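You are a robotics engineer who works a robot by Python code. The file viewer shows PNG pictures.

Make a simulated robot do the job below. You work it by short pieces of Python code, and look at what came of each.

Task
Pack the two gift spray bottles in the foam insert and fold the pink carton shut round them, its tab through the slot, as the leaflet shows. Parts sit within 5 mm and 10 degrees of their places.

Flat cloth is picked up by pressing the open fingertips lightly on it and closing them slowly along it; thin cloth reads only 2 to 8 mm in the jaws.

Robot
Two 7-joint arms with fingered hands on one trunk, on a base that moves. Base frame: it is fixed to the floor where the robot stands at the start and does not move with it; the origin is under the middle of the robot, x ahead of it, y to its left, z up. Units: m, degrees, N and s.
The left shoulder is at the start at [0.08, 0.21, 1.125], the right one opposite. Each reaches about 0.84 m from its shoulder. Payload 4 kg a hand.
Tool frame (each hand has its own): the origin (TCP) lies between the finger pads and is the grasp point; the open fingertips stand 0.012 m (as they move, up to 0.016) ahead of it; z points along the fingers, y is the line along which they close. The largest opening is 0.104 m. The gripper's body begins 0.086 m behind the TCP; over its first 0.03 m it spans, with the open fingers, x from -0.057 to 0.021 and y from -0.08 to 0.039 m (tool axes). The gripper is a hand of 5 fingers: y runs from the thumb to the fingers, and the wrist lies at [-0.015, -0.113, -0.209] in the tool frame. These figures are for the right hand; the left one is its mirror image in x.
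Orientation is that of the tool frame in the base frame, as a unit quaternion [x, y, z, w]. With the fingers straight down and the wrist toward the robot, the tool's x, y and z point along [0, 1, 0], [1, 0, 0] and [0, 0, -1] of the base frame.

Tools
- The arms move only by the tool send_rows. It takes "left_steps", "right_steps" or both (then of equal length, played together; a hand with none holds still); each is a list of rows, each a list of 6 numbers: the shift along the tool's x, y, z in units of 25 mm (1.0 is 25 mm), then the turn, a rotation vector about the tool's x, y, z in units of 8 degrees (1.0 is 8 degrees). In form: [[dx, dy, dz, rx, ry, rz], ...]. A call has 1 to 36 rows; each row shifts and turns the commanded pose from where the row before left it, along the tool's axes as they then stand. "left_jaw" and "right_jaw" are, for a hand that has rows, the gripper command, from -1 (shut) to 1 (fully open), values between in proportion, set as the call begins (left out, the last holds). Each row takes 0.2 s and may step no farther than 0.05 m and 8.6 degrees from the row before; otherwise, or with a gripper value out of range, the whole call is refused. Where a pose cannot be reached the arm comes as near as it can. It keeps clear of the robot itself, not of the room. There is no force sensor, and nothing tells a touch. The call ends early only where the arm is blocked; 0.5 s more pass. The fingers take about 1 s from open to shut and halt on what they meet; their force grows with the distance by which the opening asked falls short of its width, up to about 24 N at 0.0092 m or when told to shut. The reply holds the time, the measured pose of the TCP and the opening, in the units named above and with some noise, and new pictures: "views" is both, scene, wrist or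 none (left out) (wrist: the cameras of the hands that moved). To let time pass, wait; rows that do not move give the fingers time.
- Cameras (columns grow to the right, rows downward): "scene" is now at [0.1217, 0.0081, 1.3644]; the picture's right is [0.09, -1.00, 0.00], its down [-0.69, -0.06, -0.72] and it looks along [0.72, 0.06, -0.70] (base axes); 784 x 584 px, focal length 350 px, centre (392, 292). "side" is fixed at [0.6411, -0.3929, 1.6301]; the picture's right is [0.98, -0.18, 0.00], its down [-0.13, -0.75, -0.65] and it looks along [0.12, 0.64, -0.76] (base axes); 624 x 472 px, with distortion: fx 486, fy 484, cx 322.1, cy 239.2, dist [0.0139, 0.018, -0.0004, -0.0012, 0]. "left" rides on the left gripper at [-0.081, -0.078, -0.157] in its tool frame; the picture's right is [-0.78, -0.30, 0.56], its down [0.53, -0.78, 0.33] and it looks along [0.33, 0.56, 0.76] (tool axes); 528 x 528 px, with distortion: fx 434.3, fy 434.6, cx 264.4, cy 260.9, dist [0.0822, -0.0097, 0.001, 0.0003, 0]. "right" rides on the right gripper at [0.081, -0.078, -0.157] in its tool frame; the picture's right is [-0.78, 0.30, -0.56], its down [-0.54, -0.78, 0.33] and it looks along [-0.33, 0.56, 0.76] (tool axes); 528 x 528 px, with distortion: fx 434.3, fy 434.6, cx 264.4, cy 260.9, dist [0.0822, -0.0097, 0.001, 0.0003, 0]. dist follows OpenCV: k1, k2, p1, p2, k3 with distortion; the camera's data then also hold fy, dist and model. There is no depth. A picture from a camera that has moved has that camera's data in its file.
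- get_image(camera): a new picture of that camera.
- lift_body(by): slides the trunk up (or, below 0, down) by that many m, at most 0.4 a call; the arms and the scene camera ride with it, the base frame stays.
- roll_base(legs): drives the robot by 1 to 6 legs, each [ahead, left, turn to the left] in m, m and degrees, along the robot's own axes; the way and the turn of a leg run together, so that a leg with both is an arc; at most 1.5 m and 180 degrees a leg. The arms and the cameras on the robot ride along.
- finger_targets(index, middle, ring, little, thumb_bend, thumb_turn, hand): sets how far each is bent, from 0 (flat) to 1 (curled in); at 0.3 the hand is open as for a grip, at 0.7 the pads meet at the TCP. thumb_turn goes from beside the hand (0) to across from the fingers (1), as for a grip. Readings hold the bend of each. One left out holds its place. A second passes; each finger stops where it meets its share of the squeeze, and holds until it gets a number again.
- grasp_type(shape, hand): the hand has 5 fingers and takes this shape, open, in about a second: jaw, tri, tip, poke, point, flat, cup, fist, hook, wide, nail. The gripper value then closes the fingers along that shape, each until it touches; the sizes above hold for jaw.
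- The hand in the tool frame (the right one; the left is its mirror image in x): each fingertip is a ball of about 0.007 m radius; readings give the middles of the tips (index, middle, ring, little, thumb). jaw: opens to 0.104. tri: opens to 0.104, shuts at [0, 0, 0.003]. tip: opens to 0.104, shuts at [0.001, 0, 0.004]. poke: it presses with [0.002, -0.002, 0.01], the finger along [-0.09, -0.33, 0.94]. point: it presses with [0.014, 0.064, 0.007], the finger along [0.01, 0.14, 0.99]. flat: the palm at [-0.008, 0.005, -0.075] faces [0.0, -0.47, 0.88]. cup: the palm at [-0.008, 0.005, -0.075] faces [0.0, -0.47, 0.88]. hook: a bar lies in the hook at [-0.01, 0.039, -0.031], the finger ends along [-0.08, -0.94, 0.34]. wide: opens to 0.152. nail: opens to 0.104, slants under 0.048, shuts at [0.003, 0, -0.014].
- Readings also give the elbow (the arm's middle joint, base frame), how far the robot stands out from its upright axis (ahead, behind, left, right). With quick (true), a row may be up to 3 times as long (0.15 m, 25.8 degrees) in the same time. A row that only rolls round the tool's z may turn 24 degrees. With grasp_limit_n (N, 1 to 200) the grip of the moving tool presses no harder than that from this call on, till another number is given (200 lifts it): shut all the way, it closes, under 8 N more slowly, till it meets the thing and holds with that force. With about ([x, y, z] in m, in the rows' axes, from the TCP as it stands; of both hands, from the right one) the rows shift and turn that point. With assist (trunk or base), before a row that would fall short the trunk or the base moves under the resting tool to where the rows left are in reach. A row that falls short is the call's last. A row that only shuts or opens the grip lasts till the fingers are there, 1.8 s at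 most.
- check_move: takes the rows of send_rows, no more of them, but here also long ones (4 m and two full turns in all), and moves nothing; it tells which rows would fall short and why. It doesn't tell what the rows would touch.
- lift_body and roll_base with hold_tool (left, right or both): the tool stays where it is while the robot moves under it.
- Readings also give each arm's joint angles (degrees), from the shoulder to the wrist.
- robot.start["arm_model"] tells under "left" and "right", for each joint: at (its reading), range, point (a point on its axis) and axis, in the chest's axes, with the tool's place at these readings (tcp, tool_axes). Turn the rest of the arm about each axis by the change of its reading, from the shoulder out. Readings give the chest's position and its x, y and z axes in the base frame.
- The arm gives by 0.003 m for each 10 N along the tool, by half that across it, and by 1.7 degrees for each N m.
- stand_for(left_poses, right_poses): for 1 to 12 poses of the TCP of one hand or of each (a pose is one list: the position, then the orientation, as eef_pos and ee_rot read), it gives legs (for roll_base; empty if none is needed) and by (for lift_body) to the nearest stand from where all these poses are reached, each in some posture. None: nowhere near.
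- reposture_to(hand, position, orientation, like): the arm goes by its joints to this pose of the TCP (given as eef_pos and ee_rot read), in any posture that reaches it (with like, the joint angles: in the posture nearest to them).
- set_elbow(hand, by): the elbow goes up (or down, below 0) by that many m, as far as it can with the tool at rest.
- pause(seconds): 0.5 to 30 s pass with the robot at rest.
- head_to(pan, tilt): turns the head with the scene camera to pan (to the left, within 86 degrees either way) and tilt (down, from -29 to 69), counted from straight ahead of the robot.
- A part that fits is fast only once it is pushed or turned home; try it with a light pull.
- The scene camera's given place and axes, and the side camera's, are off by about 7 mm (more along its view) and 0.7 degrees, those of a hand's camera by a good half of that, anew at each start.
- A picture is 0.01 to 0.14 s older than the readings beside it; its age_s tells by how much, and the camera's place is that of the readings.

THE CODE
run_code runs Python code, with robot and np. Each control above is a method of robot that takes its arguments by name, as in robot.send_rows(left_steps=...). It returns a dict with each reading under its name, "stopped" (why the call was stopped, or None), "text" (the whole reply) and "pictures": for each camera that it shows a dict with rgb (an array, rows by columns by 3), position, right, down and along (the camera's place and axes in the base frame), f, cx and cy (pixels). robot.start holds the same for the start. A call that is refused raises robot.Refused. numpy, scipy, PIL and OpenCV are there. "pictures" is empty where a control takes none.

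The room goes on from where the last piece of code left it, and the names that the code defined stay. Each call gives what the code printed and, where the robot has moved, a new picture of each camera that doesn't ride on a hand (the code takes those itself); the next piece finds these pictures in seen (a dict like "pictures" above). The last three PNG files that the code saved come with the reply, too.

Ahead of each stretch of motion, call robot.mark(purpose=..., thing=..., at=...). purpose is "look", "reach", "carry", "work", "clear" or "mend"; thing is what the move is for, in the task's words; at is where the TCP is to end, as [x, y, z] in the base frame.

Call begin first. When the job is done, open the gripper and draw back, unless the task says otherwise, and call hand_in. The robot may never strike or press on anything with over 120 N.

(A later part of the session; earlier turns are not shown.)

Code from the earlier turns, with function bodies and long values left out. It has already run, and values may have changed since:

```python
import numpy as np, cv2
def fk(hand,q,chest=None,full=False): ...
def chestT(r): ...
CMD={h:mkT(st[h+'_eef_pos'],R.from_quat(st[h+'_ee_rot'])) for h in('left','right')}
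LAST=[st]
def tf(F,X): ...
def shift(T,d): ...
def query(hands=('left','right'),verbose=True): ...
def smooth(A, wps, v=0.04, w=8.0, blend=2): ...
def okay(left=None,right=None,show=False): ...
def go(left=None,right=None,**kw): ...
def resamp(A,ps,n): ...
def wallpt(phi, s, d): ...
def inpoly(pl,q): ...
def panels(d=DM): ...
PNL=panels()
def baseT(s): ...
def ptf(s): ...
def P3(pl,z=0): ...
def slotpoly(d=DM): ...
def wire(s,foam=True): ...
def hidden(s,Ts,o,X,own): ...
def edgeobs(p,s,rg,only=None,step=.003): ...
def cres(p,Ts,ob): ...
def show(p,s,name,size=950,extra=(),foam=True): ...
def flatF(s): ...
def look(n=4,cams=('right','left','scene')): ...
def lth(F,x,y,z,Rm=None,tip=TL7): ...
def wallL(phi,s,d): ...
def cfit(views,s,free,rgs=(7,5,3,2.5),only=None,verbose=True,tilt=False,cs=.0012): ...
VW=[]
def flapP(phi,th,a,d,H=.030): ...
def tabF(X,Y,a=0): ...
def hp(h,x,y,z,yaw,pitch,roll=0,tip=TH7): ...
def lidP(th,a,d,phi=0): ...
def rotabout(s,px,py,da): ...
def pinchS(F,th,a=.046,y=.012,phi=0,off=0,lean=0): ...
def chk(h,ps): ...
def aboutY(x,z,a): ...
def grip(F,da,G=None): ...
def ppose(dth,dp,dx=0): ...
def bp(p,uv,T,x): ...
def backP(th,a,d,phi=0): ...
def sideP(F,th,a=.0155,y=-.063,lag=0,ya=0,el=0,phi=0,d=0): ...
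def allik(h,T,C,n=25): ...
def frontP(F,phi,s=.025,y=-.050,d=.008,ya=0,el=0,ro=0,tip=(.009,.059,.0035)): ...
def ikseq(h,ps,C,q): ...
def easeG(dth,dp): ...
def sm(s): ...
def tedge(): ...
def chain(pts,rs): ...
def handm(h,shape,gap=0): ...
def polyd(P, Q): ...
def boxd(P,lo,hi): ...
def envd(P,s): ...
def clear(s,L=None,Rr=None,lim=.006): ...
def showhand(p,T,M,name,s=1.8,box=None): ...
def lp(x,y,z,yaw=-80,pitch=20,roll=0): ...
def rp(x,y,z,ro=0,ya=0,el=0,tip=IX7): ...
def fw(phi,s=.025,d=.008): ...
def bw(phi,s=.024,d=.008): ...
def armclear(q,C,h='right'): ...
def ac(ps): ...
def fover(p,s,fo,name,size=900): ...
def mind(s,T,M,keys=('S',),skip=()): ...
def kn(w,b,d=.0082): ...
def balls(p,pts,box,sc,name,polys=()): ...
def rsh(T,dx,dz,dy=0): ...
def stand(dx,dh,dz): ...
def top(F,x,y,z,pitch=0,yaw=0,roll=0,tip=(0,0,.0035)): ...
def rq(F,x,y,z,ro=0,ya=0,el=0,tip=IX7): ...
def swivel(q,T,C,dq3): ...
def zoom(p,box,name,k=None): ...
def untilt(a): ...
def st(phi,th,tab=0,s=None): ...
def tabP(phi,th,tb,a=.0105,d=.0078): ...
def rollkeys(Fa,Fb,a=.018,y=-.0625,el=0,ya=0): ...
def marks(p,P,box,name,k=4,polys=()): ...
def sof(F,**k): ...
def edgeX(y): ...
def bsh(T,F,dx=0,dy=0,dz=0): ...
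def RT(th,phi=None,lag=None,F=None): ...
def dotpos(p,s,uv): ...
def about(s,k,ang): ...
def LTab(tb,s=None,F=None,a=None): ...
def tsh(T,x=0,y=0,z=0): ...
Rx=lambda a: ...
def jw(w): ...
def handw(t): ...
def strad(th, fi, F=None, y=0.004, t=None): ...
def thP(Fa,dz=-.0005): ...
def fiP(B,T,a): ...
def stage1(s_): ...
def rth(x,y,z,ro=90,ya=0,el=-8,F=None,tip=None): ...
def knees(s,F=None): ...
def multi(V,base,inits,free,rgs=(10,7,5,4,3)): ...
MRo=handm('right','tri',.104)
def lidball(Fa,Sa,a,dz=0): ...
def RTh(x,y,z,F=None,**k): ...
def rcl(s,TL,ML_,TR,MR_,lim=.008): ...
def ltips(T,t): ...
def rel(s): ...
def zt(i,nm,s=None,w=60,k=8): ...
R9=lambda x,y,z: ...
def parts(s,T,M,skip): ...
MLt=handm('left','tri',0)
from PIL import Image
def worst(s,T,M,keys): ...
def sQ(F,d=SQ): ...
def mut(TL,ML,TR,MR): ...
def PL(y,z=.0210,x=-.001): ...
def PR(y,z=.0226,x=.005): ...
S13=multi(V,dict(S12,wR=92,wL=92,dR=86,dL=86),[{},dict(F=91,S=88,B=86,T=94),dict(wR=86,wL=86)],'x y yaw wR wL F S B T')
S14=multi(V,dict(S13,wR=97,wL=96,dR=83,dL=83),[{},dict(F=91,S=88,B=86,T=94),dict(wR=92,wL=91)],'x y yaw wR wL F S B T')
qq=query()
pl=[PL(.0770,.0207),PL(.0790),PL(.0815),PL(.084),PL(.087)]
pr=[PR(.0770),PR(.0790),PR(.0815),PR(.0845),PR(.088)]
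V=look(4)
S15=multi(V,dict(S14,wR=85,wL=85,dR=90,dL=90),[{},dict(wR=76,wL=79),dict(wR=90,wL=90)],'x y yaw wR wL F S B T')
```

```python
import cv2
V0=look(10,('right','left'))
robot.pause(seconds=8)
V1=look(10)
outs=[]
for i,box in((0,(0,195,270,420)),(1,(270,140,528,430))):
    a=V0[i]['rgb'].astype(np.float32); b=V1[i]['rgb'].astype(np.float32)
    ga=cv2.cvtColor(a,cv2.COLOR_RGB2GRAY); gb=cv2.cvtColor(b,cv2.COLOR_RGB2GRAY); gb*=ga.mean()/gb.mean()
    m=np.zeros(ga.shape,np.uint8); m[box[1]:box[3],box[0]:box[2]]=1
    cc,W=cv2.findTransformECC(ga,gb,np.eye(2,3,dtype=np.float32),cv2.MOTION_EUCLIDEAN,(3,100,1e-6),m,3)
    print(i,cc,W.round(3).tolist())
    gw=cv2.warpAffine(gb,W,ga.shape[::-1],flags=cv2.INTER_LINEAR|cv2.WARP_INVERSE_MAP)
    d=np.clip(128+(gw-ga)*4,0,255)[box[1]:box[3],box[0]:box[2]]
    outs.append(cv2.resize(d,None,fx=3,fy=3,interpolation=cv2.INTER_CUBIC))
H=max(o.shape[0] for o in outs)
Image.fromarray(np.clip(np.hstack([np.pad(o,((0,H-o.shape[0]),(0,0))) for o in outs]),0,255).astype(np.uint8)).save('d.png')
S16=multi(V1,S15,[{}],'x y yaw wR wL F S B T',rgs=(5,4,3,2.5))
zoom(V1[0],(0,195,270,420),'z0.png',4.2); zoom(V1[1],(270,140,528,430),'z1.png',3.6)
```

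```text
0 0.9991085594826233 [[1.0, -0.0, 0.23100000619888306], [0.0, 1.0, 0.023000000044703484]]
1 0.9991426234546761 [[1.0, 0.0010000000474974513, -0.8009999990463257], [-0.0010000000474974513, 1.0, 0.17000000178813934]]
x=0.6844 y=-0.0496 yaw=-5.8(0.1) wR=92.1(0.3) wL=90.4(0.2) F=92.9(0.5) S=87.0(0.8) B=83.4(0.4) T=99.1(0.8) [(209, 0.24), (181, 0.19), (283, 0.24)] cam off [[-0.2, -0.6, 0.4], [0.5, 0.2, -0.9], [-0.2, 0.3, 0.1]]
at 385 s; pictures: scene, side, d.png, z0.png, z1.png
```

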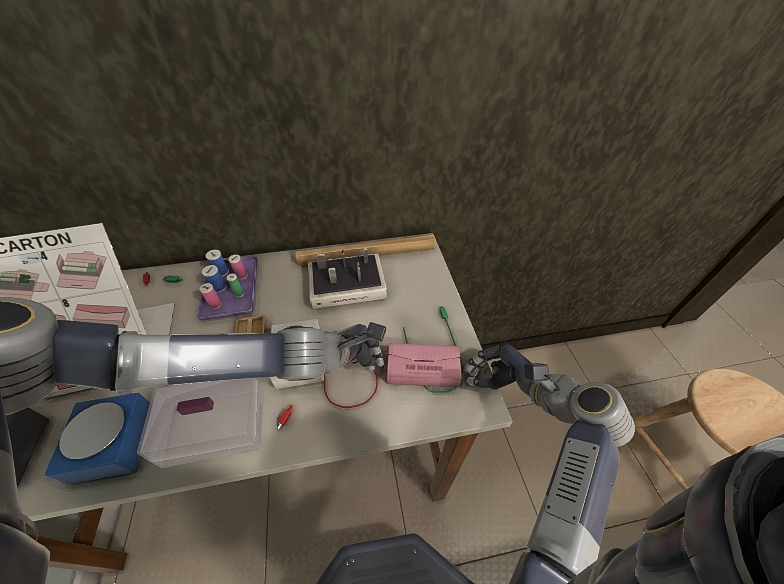

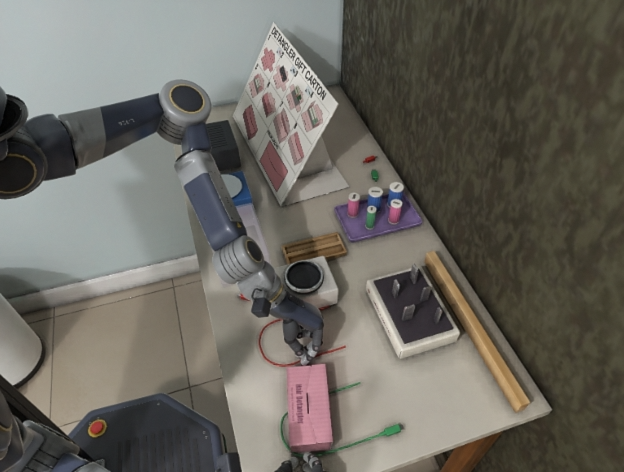

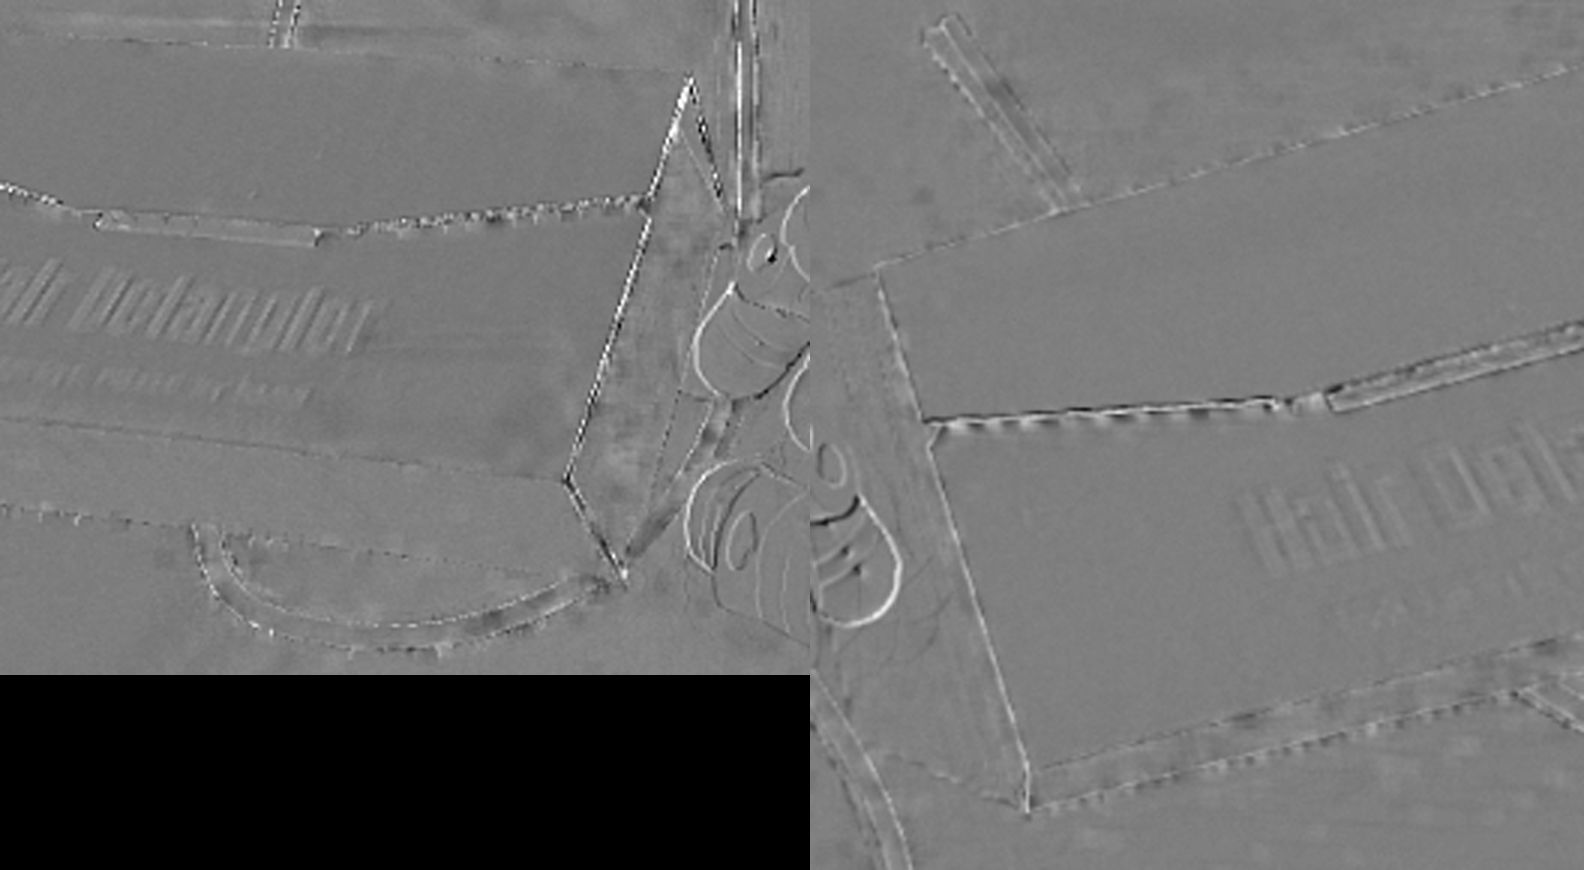

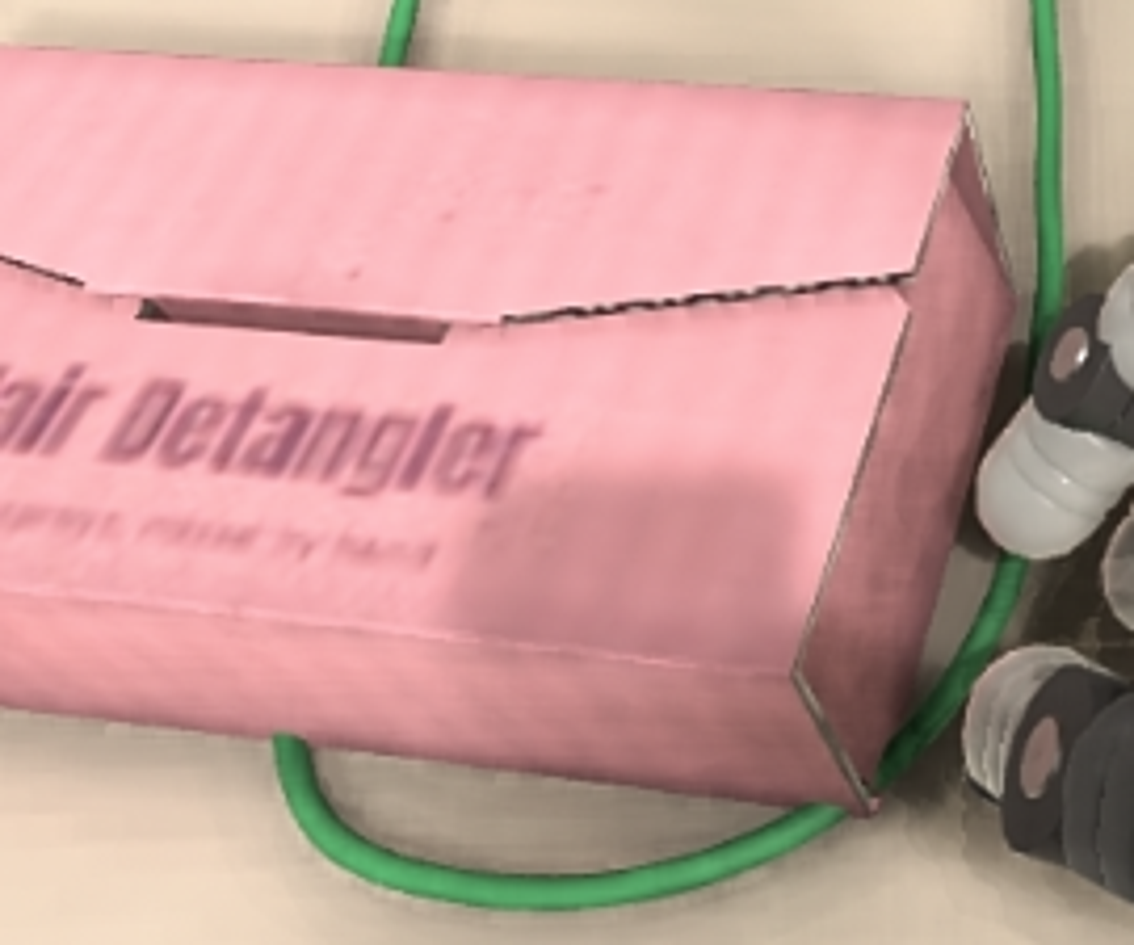

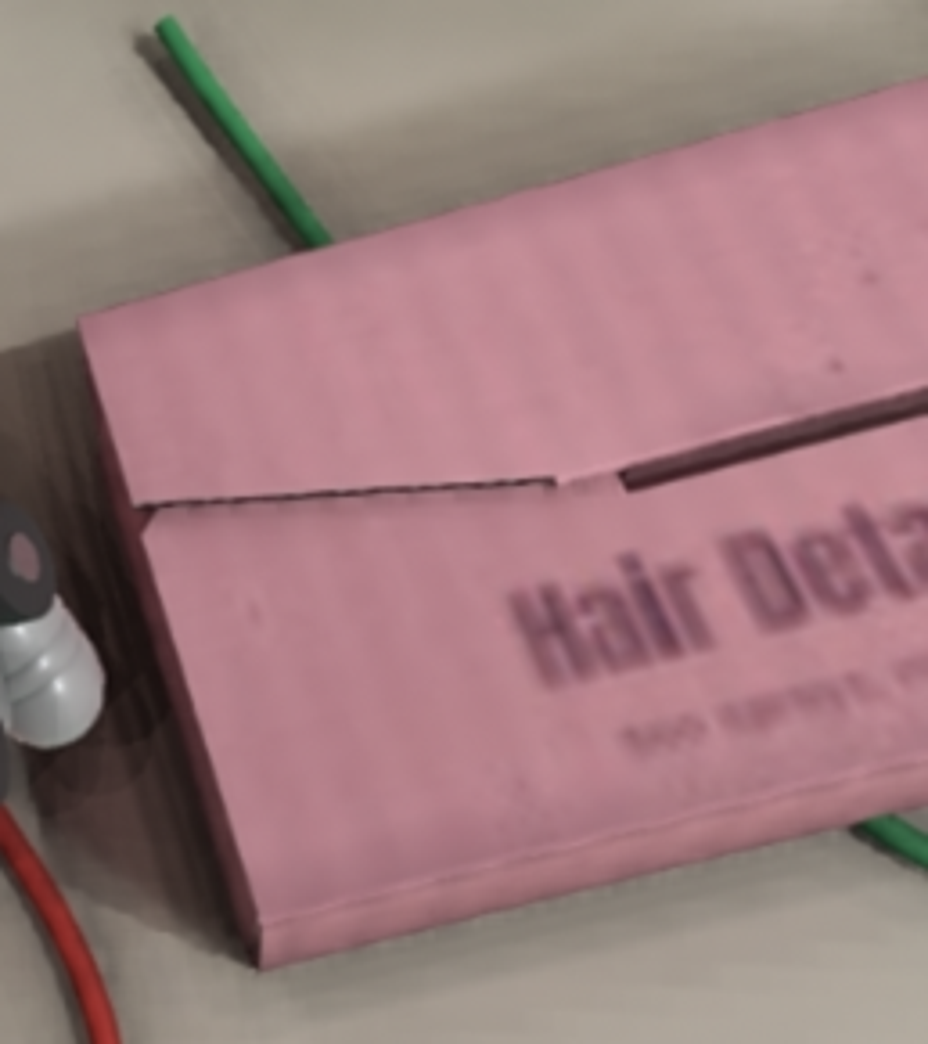

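```python
F16=flatF(S16)
AL=CMD['left']; AR=CMD['right']
EL=shift(AL,np.array([-.09,.05,.15])); ER=shift(AR,np.array([-.02,-.09,.12]))
pl=smooth(AL,[(bsh(AL,F16,dy=.004,dz=.03),.016),(bsh(AL,F16,dx=-.01,dy=.012,dz=.07),.04),(EL,.036)],blend=1)
pr=resamp(AR,smooth(AR,[(bsh(AR,F16,dy=-.02,dz=.022),.016),(ER,.032)],blend=1),len(pl))
MLo=handm('left','jaw',.104)
print(len(pl),[parts(S16,T,MLt,'') for T in pl]); print([parts(S16,T,MLo,'') for T in pl]); print([parts(S16,T,MRo,'') for T in pr])
print(ac(pr))
Q,w=ikseq('left',pl,chestT(LAST[0]),np.array(LAST[0]['left_joint angles'])); print(Q[-1].round(0),w,fk('left',Q[-1],chestT(LAST[0]),True)[1][3].round(3))
print(okay(pl,pr))
```

```text
8 [(np.float64(8.1), 'index-S'), (np.float64(18.4), 'index-S'), (np.float64(35.6), 'index-S'), (np.float64(42.6), 'ring-white'), (np.float64(53.7), 'ring-white'), (np.float64(69.5), 'ring-white'), (np.float64(89.4), 'ring-white'), (np.float64(112.9), 'ring-white')]
[(np.float64(10.2), 'ring-table'), (np.float64(21.2), 'index-T'), (np.float64(33.0), 'index-T'), (np.float64(44.3), 'ring-white'), (np.float64(45.3), 'ring-white'), (np.float64(50.8), 'ring-white'), (np.float64(64.0), 'ring-white'), (np.float64(81.5), 'ring-white')]
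[(np.float64(12.5), 'mid-table'), (np.float64(22.4), 'mid-table'), (np.float64(34.9), 'mid-table'), (np.float64(52.3), 'mid-table'), (np.float64(73.5), 'mid-table'), (np.float64(94.3), 'thumb-table'), (np.float64(112.8), 'thumb-table'), (np.float64(132.2), 'thumb-table')]
(np.float64(0.14), array([ 76.,   8., -25., 114.,  57., -97.,   2.]), array([ 0.315, -0.194,  0.867]))
[  41.  100. -107.  125.   54.  -47.  106.] 0.00107913264498278 [0.465 0.477 1.226]
True
at 385 s; pictures: scene, side
```

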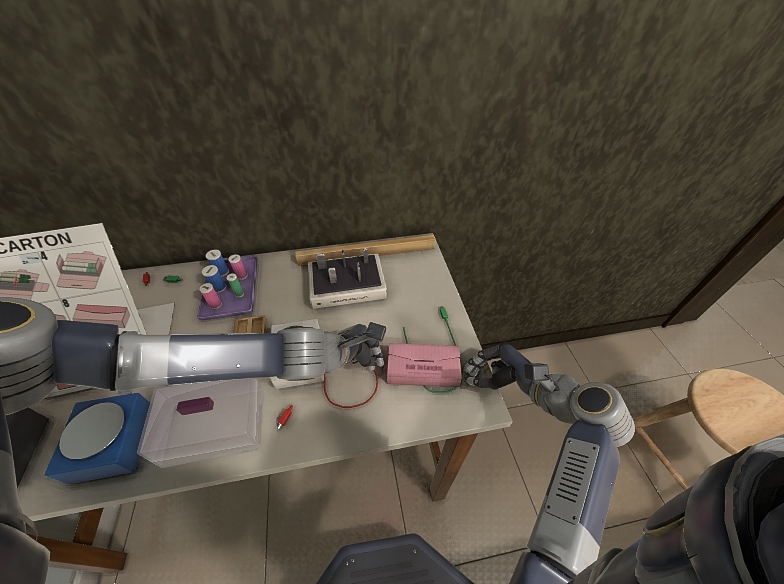

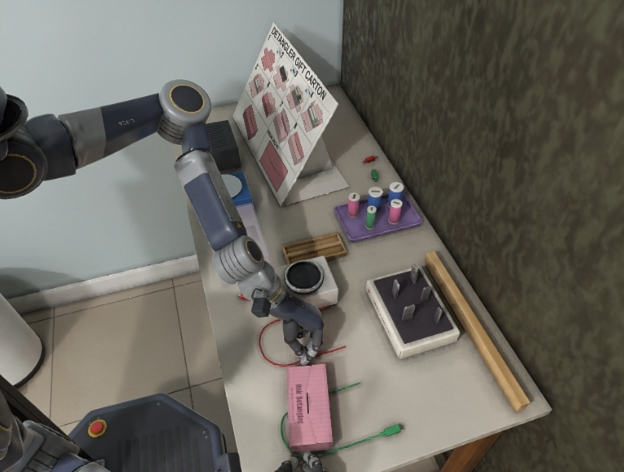

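```python
ER=shift(AR,np.array([.005,-.08,.125]))
pr=resamp(AR,smooth(AR,[(bsh(AR,F16,dy=-.02,dz=.022),.016),(ER,.032)],blend=1),len(pl))
a=ac(pr); print(a); assert a[0]>=.12
robot.mark(purpose='clear',thing='pink carton',at=[float(x) for x in EL[:3,3]])
r=go(pl,pr,left_jaw=1,right_jaw=1)
print(r.get('stopped'),r['right_elbow'],r['left_elbow'])
V=look(8)
S17=multi(V,S16,[{}],'x y yaw wR wL F S B T',rgs=(6,4,3,2.5))
Image.fromarray(np.clip(np.hstack([V[0]['rgb'],V[1]['rgb']]),0,255).astype(np.uint8)).resize((1584,792),Image.BICUBIC).save('b2.png')
sd=robot.get_image(camera='side')['pictures']['side']
print(robot.start['pictures'].keys())
Image.fromarray(np.hstack([robot.start['pictures']['side']['rgb'],sd['rgb']])).resize((1872,708),Image.BICUBIC).save('cmp.png')
Image.fromarray(robot.start['pictures']['scene']['rgb']).save('start_scene.png')
```

```text
(np.float64(0.141), array([ 73.,  11., -28., 112.,  55., -92.,   6.]), array([ 0.322, -0.209,  0.869]))
left pos [0.5971 0.0946 0.93  ] err mm [-1.2  0.3 -0.2] deg 0.2 gap 0.0968 q [40.9, 100.5, -107.1, 125.6, 53.1, -47.1, 107.3]
right pos [ 0.6607 -0.2217  0.9043] err mm [-0.7  1.8 -0.6] deg 0.3 gap 0.1013 q [73.4, 10.8, -28.2, 112.9, 55.3, -92.8, 6.4]
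None [0.3205, -0.2054, 0.8671] [0.4676, 0.4775, 1.2265]
x=0.6841 y=-0.0493 yaw=-5.7(0.1) wR=91.8(0.5) wL=90.6(0.4) F=94.2(0.7) S=87.4(1.1) B=84.5(0.3) T=95.2(0.7) [(204, 0.33), (263, 0.13), (288, 0.21)] cam off [[0.4, -1.1, 1.4], [-0.1, 0.4, -1.8], [-0.2, 0.7, -0.2]]
dict_keys(['scene', 'right', 'left', 'side'])
at 390 s; pictures: scene, side, b2.png, cmp.png, start_scene.png
```

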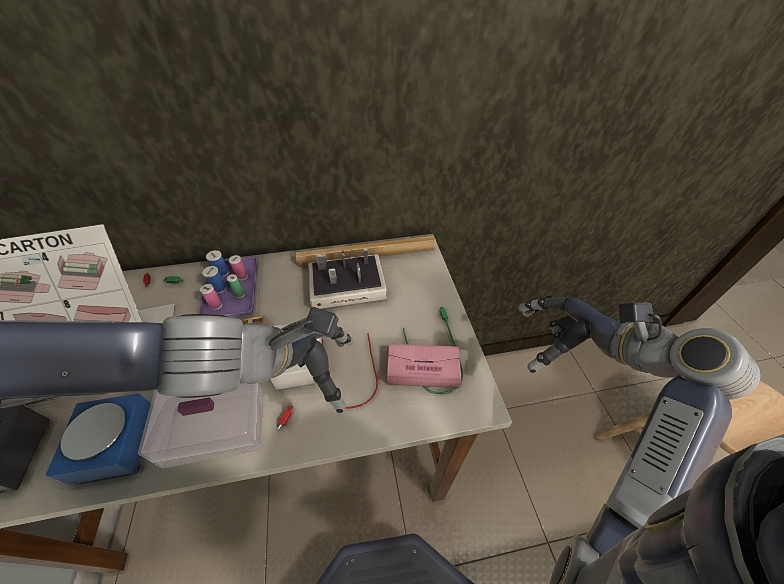

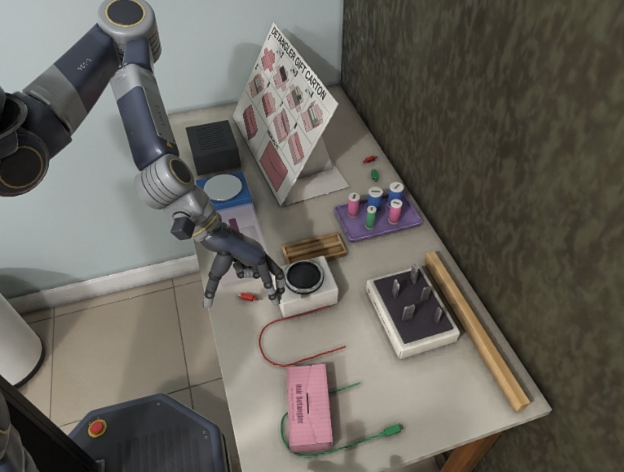

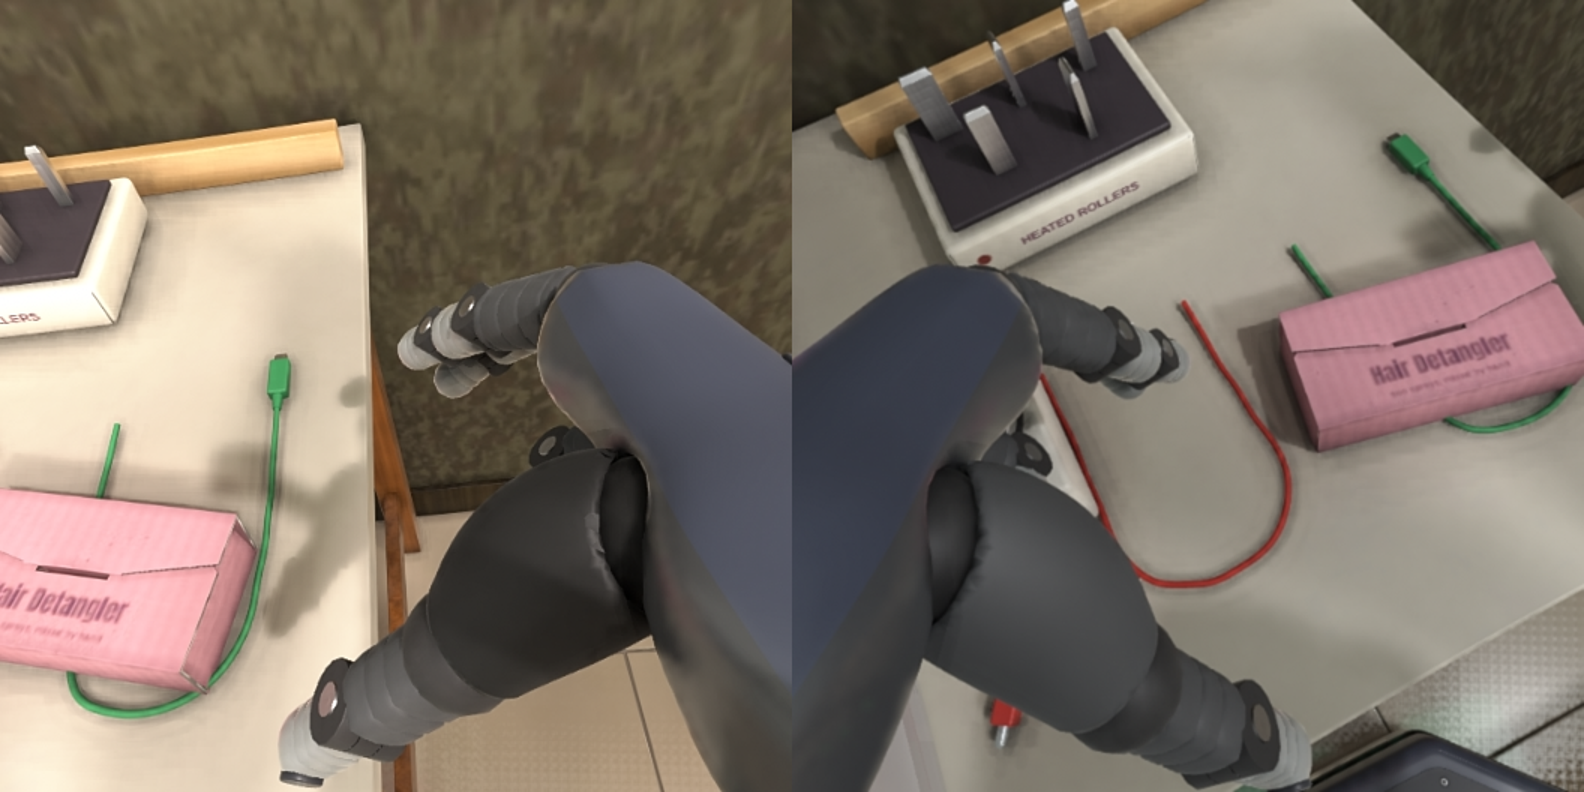

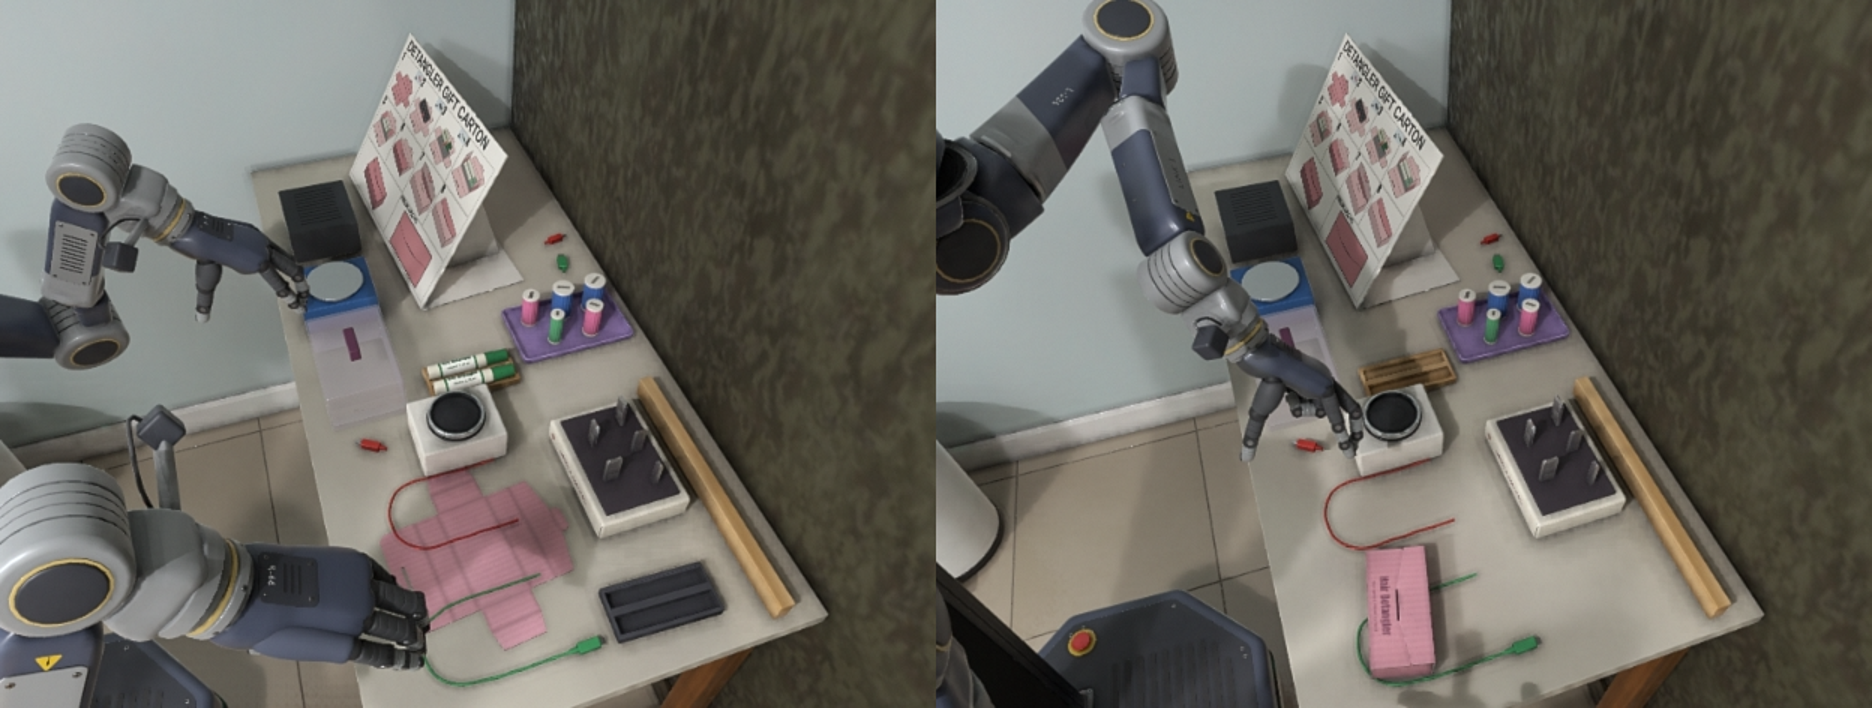

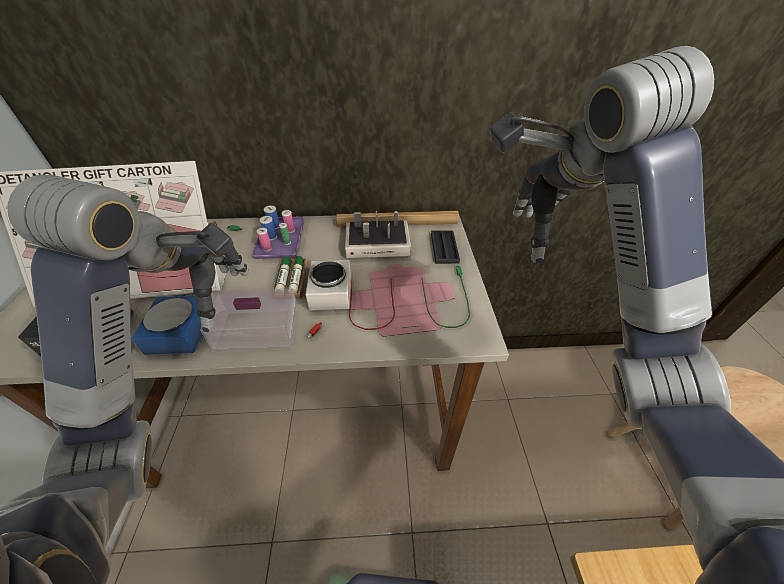

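Request:
hand_in()

```text
Handed in.
```

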